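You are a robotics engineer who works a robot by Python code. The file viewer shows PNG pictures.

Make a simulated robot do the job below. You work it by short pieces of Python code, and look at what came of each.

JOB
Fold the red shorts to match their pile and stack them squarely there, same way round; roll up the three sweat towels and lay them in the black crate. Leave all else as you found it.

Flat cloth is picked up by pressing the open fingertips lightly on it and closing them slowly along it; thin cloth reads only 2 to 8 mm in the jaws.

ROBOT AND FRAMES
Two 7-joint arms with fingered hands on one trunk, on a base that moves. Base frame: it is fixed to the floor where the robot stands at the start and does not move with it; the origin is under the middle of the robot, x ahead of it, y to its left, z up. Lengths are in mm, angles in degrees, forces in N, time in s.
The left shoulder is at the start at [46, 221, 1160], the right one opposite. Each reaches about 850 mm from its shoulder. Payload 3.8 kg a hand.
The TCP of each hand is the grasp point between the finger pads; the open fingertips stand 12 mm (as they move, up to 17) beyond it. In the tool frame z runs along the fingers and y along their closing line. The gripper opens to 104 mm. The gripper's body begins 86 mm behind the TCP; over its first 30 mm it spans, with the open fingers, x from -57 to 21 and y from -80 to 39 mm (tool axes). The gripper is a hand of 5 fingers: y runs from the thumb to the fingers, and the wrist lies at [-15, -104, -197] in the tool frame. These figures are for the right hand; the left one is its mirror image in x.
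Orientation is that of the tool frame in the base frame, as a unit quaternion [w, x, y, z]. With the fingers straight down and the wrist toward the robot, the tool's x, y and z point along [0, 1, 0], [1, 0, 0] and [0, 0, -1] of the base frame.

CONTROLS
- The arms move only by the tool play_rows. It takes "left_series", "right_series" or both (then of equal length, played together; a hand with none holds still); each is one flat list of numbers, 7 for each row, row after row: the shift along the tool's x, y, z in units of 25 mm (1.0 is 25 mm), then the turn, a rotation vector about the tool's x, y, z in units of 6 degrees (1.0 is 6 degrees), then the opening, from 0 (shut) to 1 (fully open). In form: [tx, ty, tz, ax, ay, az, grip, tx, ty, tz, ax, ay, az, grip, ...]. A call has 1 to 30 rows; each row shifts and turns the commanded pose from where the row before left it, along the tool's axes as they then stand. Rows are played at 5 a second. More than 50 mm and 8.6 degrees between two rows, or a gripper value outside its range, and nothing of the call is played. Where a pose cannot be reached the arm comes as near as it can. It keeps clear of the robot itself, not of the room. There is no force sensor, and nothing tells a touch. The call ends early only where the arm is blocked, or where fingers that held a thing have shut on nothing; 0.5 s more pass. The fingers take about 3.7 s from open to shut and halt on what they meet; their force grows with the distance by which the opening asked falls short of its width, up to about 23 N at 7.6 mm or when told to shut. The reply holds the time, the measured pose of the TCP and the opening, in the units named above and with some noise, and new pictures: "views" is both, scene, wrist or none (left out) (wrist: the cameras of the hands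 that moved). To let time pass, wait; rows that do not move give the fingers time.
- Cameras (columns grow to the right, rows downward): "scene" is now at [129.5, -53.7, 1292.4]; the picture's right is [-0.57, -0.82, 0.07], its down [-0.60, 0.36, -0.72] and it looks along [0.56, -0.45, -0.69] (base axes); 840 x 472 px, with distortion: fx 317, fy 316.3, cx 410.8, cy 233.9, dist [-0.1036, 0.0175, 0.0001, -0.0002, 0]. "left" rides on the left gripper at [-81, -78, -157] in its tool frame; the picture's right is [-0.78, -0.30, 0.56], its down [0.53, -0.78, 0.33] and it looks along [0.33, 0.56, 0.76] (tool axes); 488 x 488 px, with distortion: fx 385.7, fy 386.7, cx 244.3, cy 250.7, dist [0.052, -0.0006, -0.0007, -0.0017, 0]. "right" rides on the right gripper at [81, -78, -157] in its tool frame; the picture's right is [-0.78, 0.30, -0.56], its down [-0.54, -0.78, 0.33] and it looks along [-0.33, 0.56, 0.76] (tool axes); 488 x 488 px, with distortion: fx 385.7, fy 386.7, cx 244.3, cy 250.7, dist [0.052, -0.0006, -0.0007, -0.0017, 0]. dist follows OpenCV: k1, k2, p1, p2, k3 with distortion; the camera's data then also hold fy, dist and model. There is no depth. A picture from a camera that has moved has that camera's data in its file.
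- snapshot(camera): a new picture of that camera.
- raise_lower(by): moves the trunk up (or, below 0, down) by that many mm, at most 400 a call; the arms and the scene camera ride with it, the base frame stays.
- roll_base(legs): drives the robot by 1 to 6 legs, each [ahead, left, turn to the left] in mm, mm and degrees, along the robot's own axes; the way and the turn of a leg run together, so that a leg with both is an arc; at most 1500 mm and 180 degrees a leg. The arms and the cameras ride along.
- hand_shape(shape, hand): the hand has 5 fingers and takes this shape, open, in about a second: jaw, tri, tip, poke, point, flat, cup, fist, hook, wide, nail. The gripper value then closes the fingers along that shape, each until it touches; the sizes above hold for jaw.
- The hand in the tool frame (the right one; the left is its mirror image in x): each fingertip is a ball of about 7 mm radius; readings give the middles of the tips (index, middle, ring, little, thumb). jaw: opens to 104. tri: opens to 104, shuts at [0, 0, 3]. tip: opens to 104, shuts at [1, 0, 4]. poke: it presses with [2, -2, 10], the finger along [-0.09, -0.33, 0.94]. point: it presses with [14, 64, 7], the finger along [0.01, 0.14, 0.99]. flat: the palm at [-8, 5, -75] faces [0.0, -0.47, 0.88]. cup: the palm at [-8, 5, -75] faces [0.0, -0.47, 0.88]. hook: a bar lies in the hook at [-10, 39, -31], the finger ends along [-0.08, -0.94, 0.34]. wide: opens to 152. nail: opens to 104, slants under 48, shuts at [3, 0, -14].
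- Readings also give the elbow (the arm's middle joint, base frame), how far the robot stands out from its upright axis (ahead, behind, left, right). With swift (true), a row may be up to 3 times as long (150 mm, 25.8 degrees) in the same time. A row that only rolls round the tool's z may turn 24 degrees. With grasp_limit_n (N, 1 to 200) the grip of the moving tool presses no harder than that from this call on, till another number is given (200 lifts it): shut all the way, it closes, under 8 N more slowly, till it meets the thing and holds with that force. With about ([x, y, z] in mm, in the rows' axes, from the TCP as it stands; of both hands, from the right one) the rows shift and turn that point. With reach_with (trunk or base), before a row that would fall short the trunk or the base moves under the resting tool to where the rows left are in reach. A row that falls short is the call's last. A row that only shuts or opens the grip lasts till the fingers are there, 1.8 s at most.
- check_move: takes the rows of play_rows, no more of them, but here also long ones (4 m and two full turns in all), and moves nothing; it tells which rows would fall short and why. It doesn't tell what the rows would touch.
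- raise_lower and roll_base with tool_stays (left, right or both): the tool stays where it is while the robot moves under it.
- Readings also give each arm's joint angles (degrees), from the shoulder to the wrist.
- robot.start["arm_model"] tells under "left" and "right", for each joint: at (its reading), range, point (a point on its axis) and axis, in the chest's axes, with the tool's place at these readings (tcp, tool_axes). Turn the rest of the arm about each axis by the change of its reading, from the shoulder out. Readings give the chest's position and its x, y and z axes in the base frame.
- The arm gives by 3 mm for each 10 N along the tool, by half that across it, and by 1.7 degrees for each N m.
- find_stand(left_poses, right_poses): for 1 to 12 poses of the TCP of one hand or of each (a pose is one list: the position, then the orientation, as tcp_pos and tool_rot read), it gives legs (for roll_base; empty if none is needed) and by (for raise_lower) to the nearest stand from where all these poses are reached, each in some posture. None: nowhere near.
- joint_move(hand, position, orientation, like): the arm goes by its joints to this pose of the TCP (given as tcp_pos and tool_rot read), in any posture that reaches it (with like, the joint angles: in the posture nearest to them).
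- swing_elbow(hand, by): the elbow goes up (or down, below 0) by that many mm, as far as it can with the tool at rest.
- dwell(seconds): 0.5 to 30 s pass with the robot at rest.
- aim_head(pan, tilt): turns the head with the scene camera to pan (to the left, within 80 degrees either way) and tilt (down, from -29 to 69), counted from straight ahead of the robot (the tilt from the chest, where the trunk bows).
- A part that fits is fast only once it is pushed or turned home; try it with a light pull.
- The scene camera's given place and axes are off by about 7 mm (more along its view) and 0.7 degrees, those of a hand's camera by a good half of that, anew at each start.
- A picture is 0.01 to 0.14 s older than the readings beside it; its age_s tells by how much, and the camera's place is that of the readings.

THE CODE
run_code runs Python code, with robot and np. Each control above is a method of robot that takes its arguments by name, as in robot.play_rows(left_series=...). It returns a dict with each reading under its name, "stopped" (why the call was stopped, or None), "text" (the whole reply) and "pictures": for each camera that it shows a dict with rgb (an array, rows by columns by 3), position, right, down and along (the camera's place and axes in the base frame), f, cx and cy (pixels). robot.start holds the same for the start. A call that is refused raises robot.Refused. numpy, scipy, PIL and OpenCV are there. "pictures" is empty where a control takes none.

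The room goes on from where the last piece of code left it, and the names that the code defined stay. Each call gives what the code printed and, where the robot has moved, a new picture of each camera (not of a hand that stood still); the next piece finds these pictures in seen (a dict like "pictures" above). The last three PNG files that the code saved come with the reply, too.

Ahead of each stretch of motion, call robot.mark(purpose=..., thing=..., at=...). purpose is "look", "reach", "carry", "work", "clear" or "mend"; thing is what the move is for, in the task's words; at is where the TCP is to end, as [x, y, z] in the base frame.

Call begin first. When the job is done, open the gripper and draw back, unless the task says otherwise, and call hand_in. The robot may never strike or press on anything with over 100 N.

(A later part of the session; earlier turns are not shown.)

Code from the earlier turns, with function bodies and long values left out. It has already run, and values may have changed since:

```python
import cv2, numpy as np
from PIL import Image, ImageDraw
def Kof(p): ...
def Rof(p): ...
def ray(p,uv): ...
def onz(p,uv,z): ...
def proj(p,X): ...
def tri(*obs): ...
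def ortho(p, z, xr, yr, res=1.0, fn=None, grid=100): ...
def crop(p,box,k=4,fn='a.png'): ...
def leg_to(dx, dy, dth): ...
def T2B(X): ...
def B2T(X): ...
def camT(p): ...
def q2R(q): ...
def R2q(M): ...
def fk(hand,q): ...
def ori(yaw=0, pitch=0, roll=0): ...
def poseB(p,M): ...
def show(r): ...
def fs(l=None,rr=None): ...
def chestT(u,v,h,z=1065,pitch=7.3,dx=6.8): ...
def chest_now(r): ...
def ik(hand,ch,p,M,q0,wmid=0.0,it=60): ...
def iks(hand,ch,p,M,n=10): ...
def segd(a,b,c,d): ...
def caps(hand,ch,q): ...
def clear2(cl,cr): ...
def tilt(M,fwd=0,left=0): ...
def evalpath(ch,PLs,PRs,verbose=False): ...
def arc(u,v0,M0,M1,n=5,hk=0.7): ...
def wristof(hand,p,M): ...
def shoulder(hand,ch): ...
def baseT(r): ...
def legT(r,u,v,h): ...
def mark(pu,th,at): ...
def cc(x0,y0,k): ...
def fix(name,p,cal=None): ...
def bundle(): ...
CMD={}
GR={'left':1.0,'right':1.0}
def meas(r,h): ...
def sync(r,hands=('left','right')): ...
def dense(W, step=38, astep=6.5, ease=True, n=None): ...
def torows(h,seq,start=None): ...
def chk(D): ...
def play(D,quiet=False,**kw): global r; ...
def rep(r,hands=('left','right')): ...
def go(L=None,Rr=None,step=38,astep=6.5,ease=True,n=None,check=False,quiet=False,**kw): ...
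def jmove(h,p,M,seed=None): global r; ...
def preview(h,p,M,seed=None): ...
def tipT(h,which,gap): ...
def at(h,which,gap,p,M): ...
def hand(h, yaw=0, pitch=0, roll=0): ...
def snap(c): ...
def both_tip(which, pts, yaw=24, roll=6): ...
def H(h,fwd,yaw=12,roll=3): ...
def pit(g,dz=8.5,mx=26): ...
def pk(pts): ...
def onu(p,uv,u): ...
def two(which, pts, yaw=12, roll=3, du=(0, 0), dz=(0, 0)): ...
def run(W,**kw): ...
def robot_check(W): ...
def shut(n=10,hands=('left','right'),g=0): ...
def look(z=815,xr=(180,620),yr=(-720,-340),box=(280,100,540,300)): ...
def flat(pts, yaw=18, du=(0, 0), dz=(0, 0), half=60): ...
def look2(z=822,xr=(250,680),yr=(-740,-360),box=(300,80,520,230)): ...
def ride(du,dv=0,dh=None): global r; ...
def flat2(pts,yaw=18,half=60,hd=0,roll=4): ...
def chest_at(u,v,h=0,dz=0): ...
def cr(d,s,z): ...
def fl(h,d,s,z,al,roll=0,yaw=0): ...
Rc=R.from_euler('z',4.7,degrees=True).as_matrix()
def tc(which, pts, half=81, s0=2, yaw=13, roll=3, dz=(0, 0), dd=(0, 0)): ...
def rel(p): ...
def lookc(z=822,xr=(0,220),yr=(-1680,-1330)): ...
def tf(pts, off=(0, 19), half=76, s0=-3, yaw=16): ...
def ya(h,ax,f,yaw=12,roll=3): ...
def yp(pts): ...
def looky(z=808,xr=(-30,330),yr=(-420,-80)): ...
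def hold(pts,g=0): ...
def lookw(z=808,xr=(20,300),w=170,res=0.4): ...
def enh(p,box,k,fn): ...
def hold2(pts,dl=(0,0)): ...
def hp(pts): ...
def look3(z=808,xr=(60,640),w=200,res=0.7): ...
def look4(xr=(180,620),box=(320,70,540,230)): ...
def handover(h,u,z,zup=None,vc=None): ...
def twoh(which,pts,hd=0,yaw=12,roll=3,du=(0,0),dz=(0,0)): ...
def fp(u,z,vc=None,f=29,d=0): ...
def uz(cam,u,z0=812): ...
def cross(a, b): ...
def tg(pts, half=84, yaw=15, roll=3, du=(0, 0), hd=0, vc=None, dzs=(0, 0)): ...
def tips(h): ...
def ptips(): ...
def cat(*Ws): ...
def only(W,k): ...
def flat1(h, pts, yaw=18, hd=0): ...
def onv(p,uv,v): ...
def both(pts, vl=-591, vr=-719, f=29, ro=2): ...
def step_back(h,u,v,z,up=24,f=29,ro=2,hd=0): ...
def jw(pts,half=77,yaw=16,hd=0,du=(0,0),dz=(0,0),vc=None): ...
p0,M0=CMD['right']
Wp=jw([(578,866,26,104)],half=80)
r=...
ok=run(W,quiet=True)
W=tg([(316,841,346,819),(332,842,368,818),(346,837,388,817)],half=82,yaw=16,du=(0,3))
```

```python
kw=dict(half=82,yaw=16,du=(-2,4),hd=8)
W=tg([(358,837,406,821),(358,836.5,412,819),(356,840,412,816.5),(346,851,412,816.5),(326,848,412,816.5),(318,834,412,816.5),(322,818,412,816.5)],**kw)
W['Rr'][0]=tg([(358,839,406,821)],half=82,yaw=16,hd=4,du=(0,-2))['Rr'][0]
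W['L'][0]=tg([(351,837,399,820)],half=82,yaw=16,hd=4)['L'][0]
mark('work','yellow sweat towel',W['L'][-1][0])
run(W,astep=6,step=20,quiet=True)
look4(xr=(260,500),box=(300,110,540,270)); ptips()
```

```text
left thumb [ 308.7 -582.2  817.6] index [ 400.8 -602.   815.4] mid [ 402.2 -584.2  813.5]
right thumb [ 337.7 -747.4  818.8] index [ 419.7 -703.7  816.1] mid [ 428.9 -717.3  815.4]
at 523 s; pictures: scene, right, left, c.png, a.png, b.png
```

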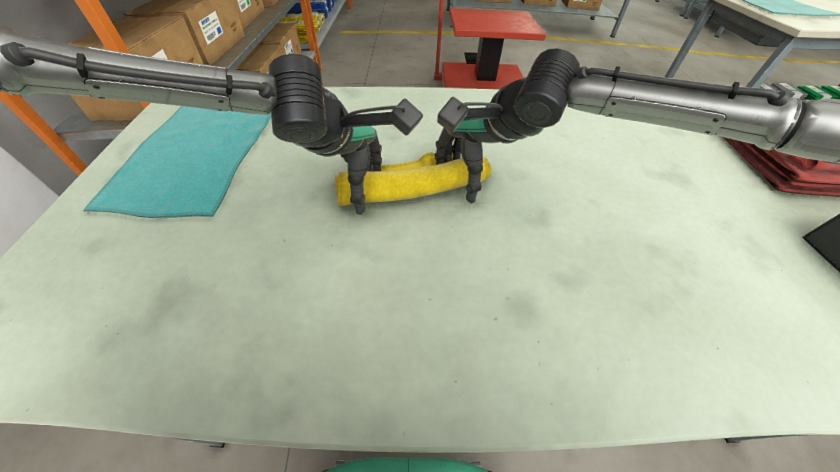

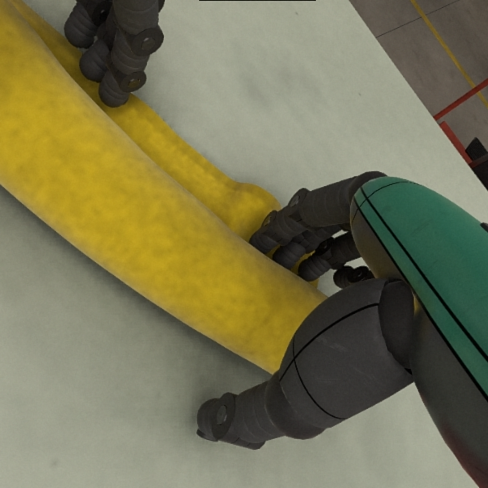

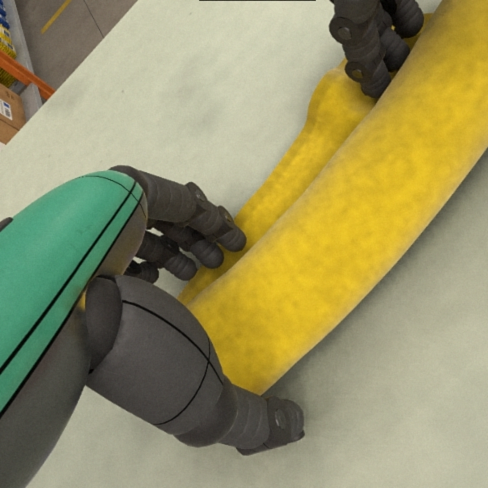

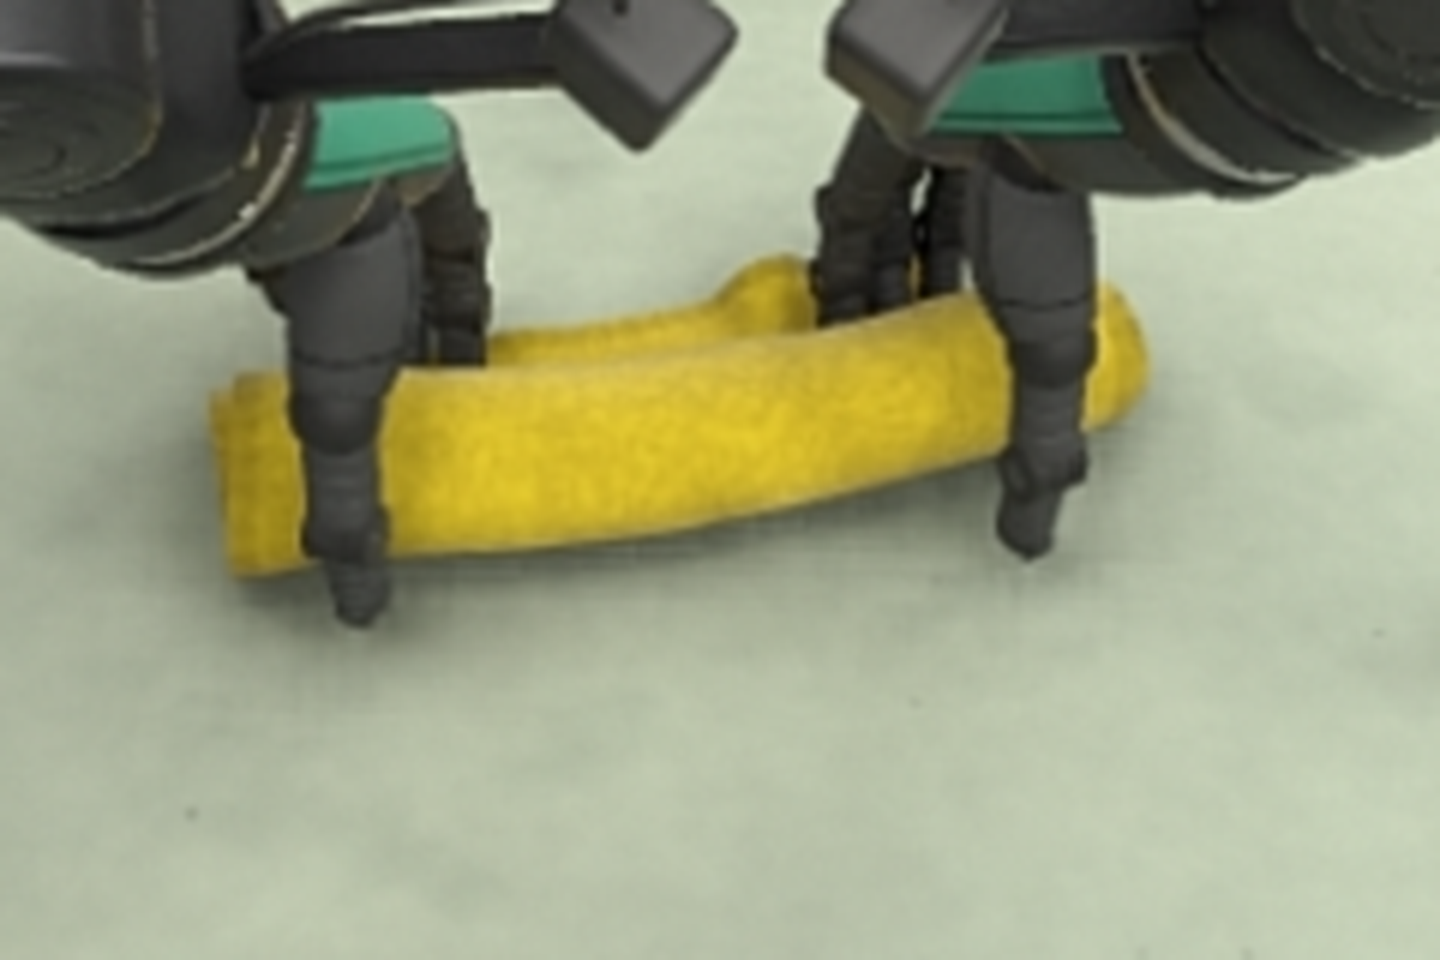

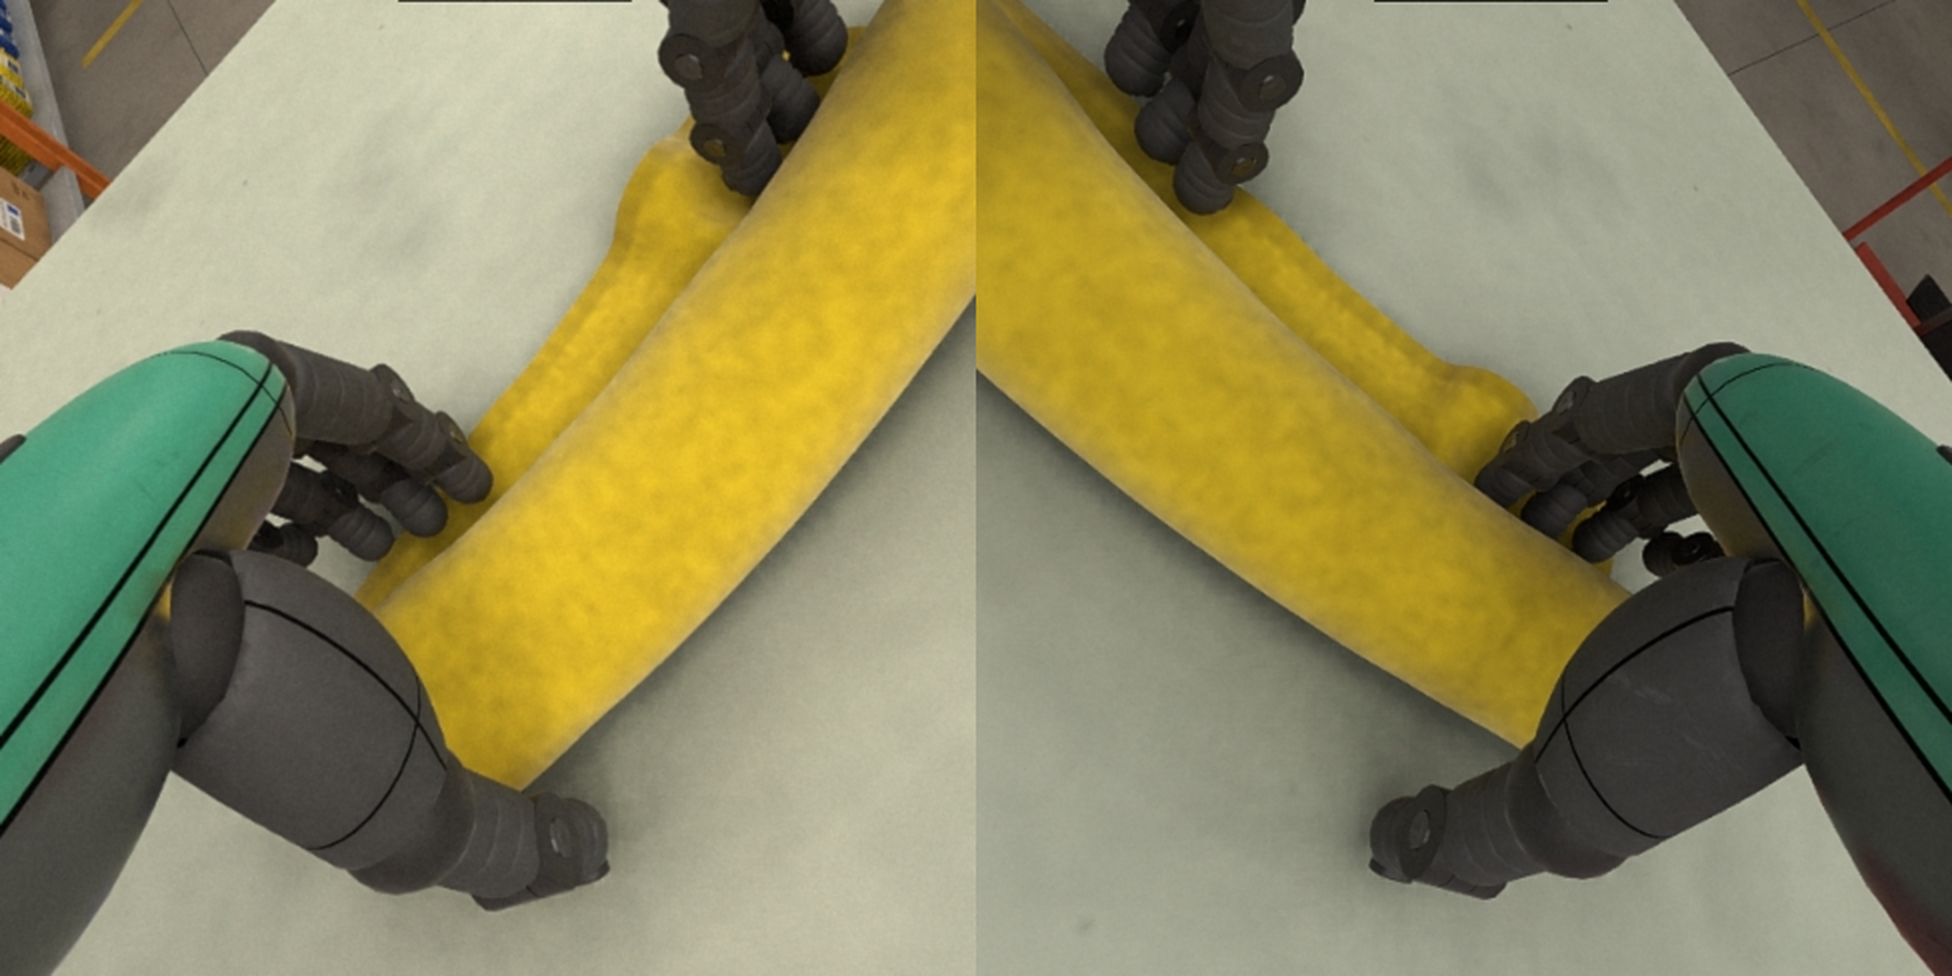

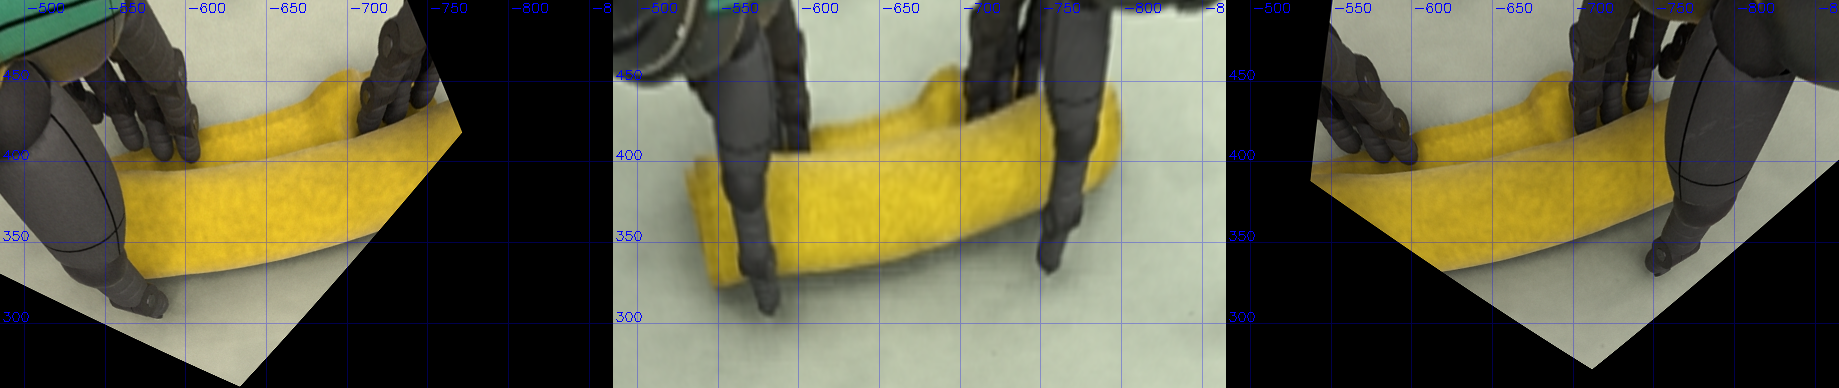

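```python
kw=dict(half=82,yaw=16,du=(11.4,31.6),hd=8)
W=tg([(312,818.5,402,816.5),(318,819,402,816.5),(329,824,402,816.5),(344,835,402,816.5),(361,845,403,816.5),(379,847,422,819.5),(395,843,443,822),(406,837,456,824)],**kw)
W['Rr'][0]=tg([(304,818.5,396,820)],**kw)['Rr'][0]
ok=run(W,astep=5,step=18,quiet=True)
look4(xr=(300,540),box=(300,100,540,260)); ptips()
```

```text
left thumb [ 405.2 -582.3  836.8] index [ 457.3 -597.   823.3] mid [ 459.5 -580.6  820.8]
right thumb [ 447.7 -746.3  836.6] index [ 493.9 -719.5  822.8] mid [ 501.  -734.2  822.1]
at 527 s; pictures: scene, right, left, c.png, a.png, b.png
```

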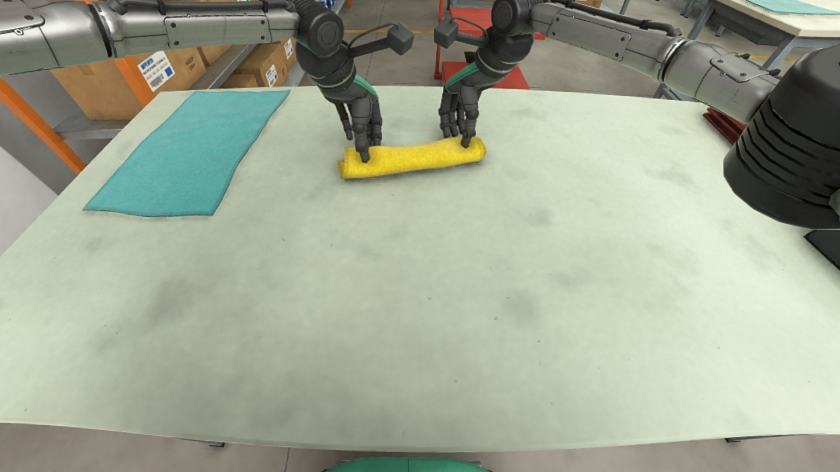

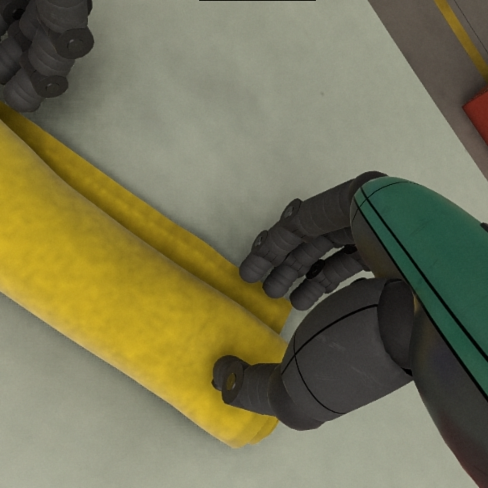

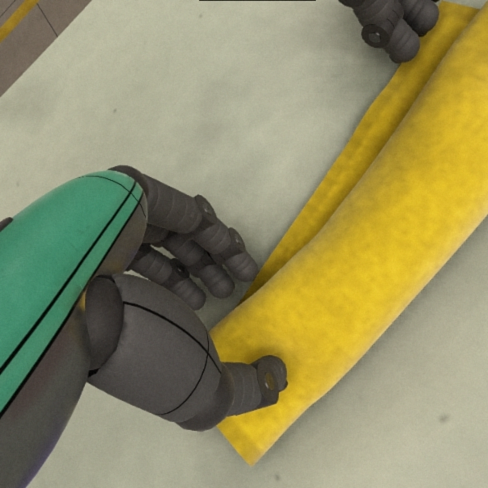

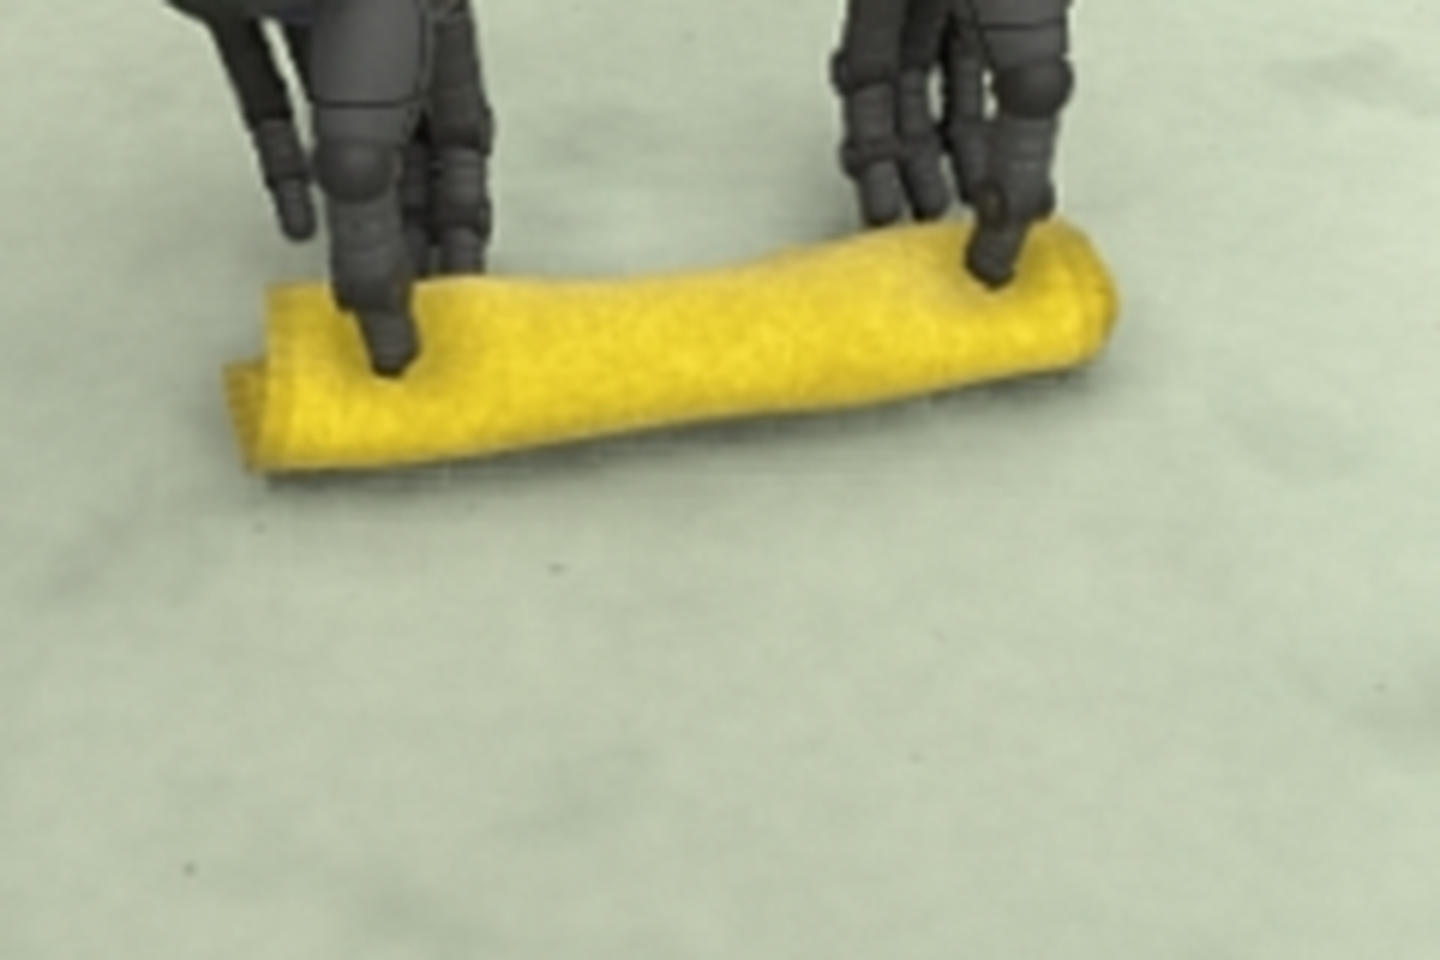

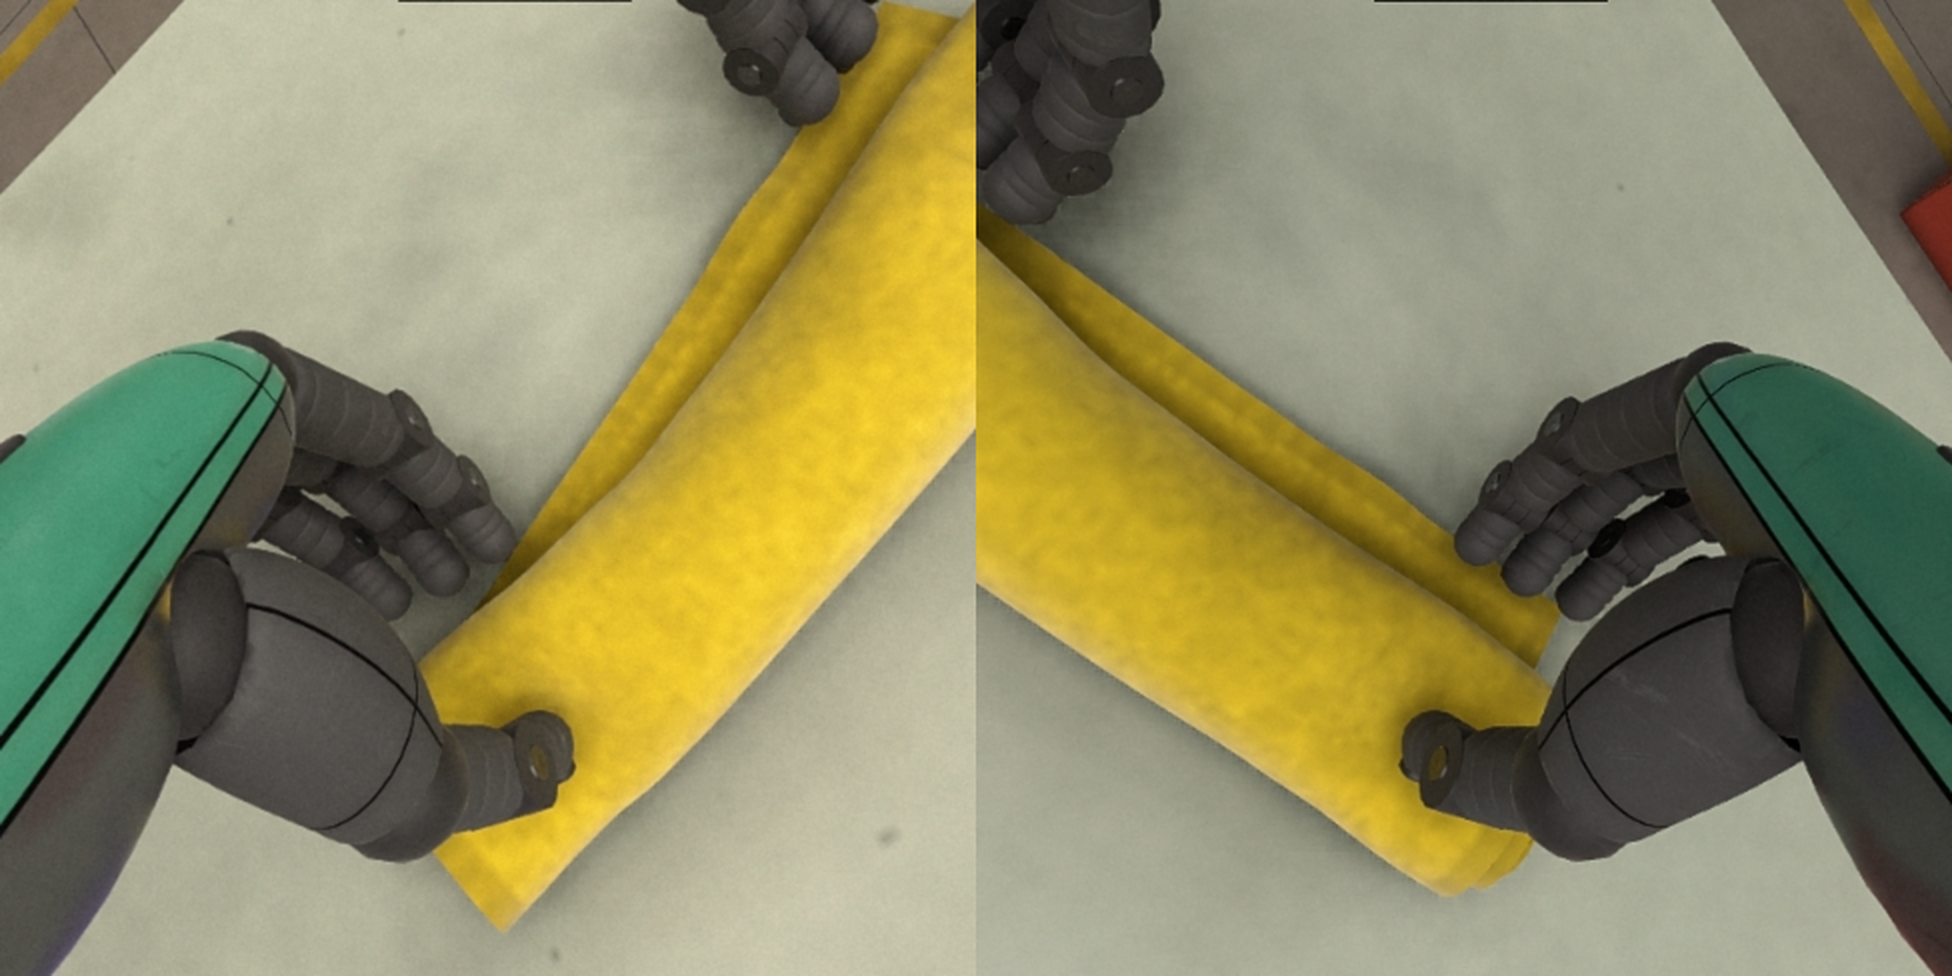

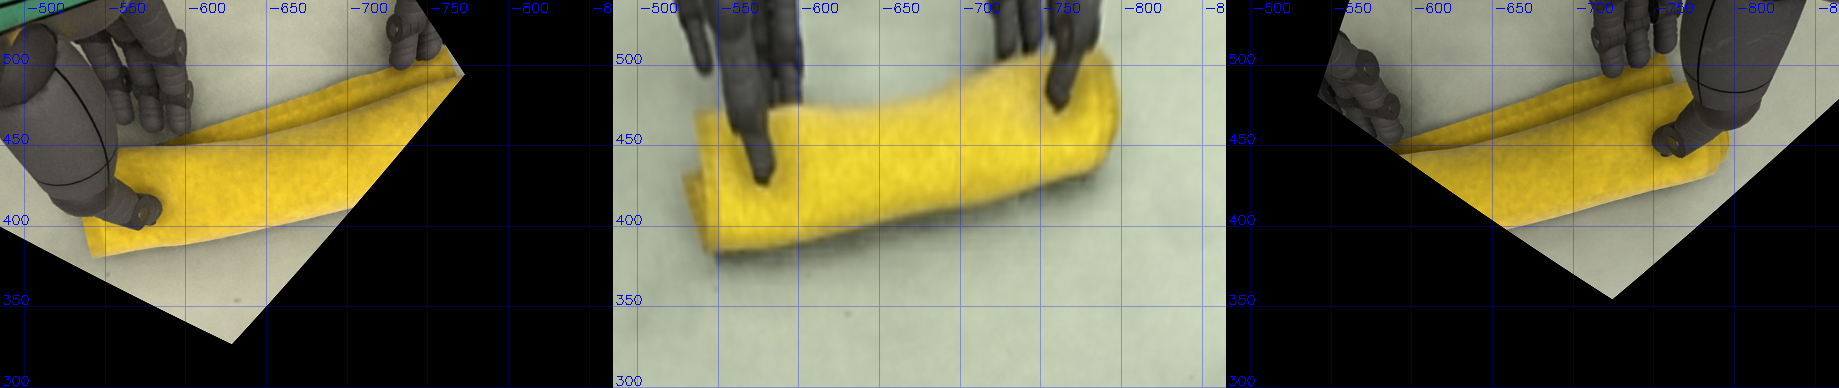

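```python
def gripw(h,c,v,hd,f,gaps,zt=813.5,yaw=16):
    M=ya(h,hd,f,yaw,3); out=[]
    for g,dz in gaps:
        z=zt+dz-(M@tipT(h,'thumb',g))[2]; out.append((np.array([c,v,z]),M,g))
    return out
WL=[]; WR=[]
for h,lst,c,v,f in (('left',WL,415,-590,14),('right',WR,452,-741,29)):
    p0,M0=CMD[h]
    lst.append((p0+[-4,0,17],ya(h,10,-6,16,3),48))
    lst+=gripw(h,c-3,v,13,f*0.7,[(70,30)])+gripw(h,c,v,13,f,[(68,3),(58,0),(40,0),(20,1.5)])
mark('reach','yellow sweat towel',WL[-1][0])
ok=run(dict(L=WL,Rr=WR),quiet=True)
print(r['left_finger_gap'],r['right_finger_gap'])
look4(xr=(320,560),box=(300,100,540,260)); ptips()
```

```text
20.2 19.4
left thumb [ 398.5 -589.   814. ] index [ 432.8 -597.9  821.9] mid [ 433.7 -580.3  821.5]
right thumb [ 440.8 -745.9  817. ] index [ 463.2 -725.5  829.6] mid [ 470.9 -741.3  831.9]
at 531 s; pictures: scene, right, left, c.png, a.png, b.png
```

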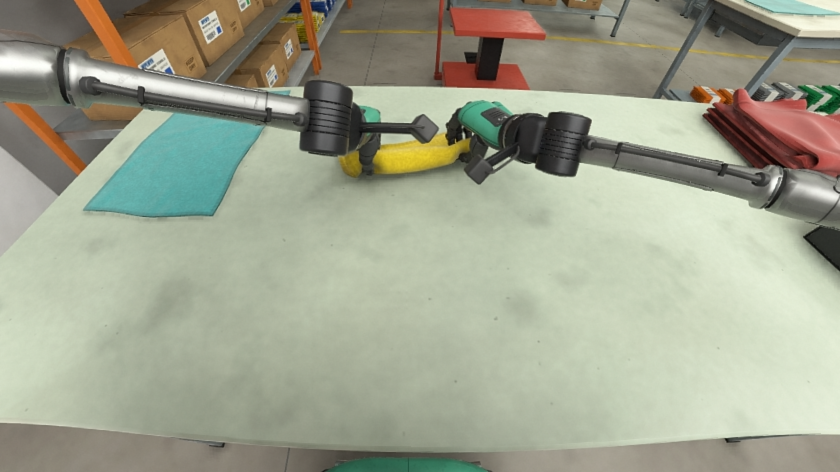

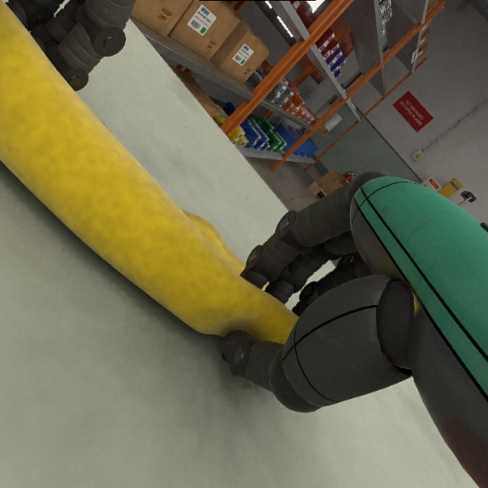

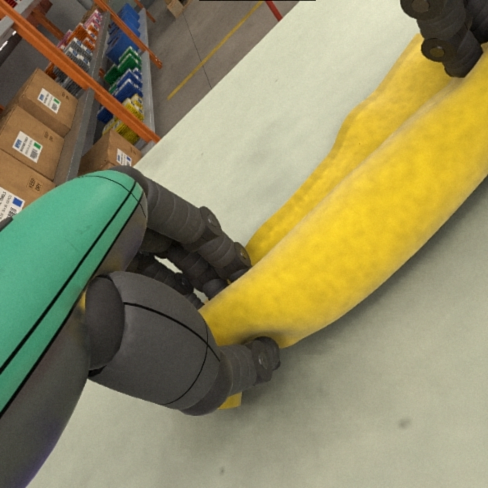

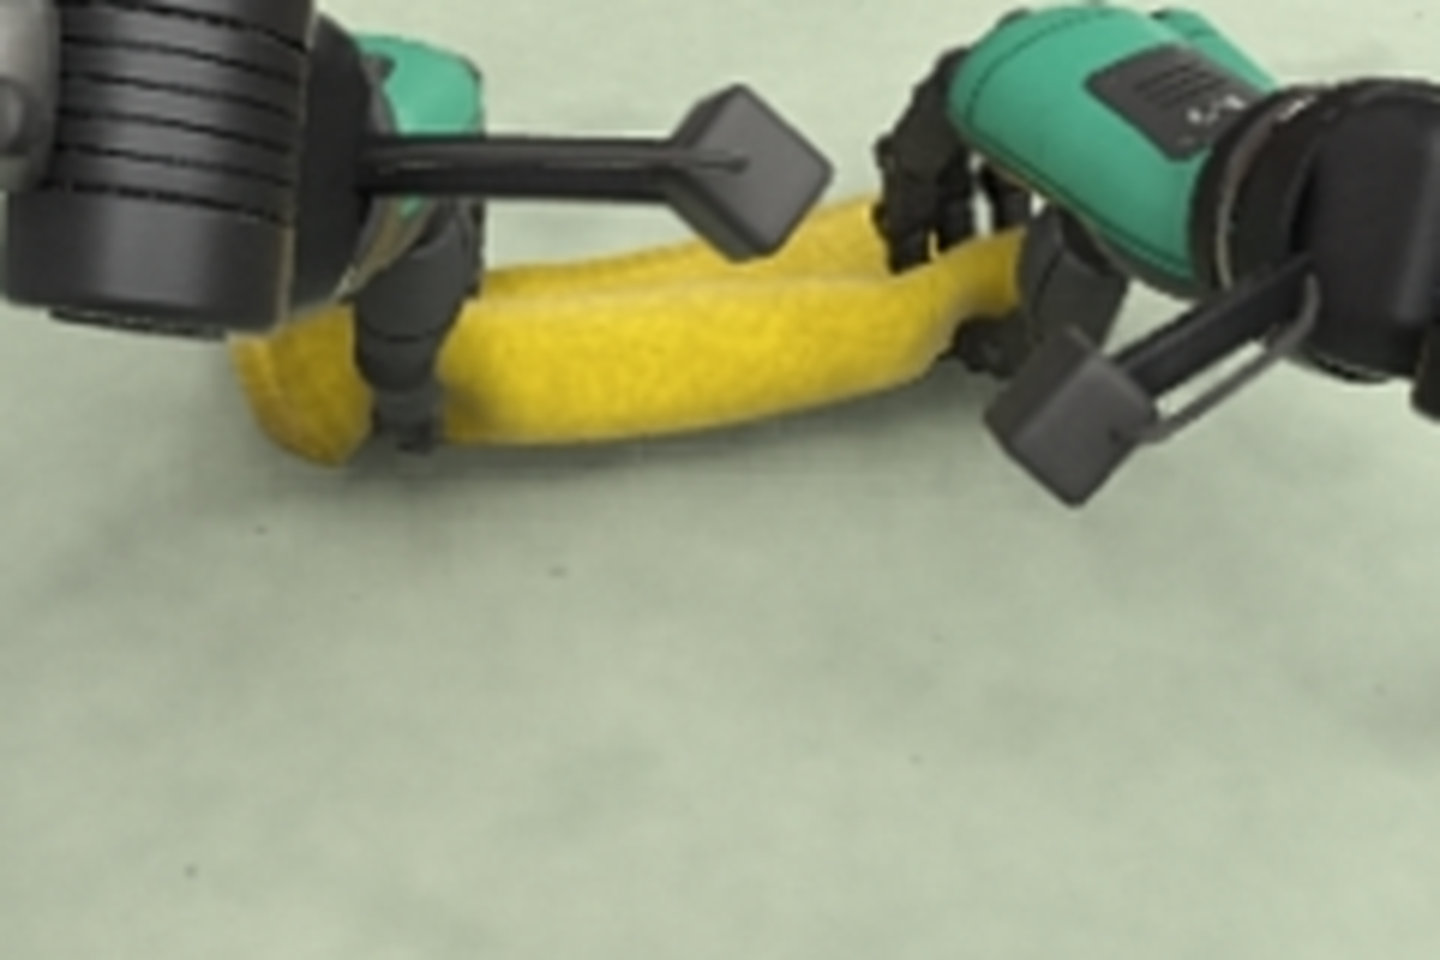

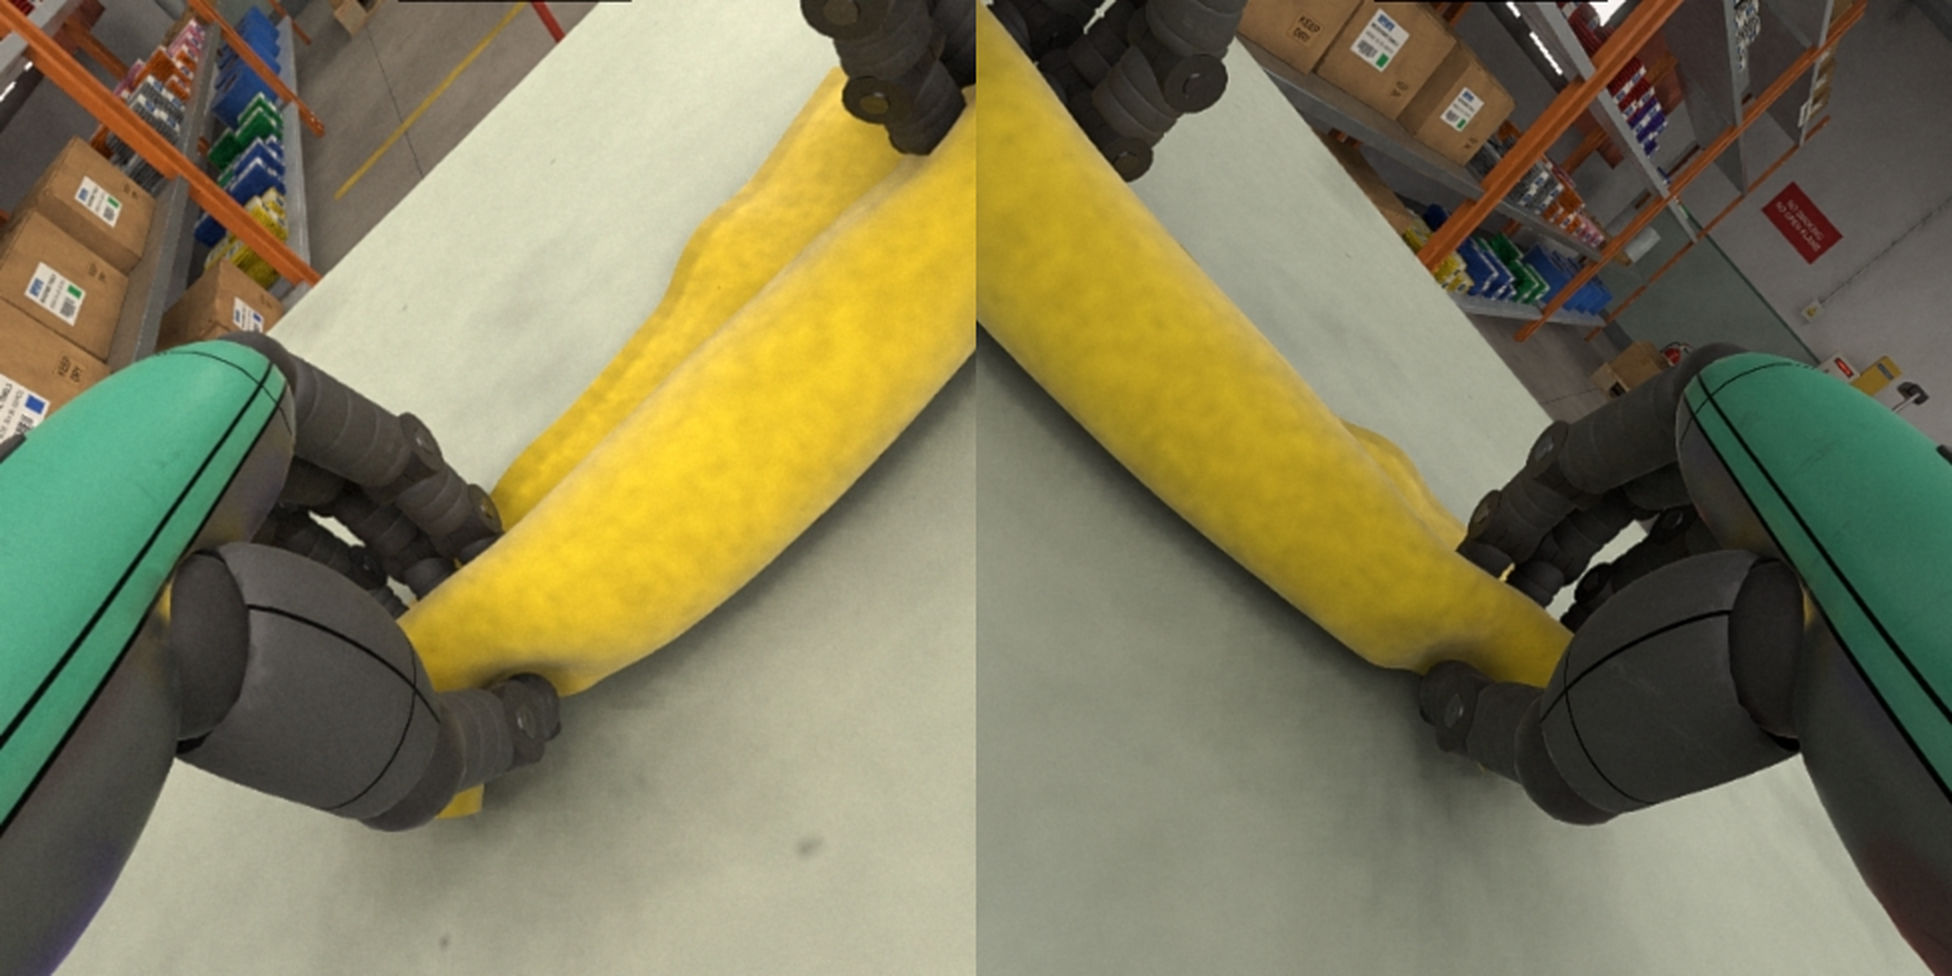

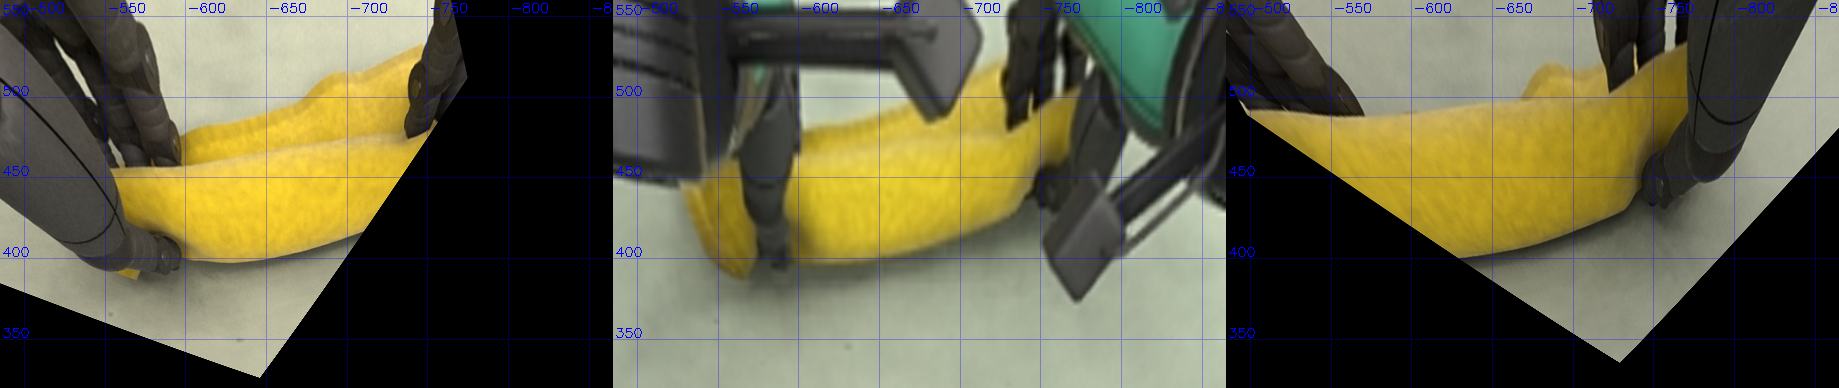

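```python
def pair(pts,half=77,yaw=16):
    # (u, v, z, heading, left pitch, right pitch, gap)
    L=[];Rr=[]
    for u,v,z,hd,fl_,fr_,g in pts:
        n=np.array([-np.sin(np.radians(hd)),np.cos(np.radians(hd)),0]); c=np.array([u,v,z],float)
        L.append((c+half*n,ya('left',hd,fl_,yaw,3),g)); Rr.append((c-half*n,ya('right',hd,fr_,yaw,3),g))
    return dict(L=L,Rr=Rr)
print(cr(195,0,930),cr(95,0,830),Rc)
b0=baseT(r); tgt=cr(195,0,985); off=np.array([-400-b0[0],-1400-b0[1],0])
end=tgt-off; print(end)
W=pair([(425,-668,850,12,14,27,19),(412,-700,920,8,15,24,19),(end[0],end[1],985,4.7,16,22,19)])
mark('carry','yellow sweat towel',cr(95,0,832))
ok=run(W,quiet=True)
print(r['left_finger_gap'],r['right_finger_gap'])
S_=snap('scene'); crop(S_,(330,20,630,230),4,'c.png')
Image.fromarray(np.hstack([snap('left')['rgb'],snap('right')['rgb']])).resize((1952,976),Image.LANCZOS).save('a.png')
```

```text
[  226.3 -1490.    930. ] [  126.7 -1498.2   830. ] [[ 1.  -0.1  0. ]
 [ 0.1  1.   0. ]
 [ 0.   0.   1. ]]
[ 401.2 -743.9  985. ]
18.4 21.2
at 535 s; pictures: scene, right, left, c.png, a.png
```

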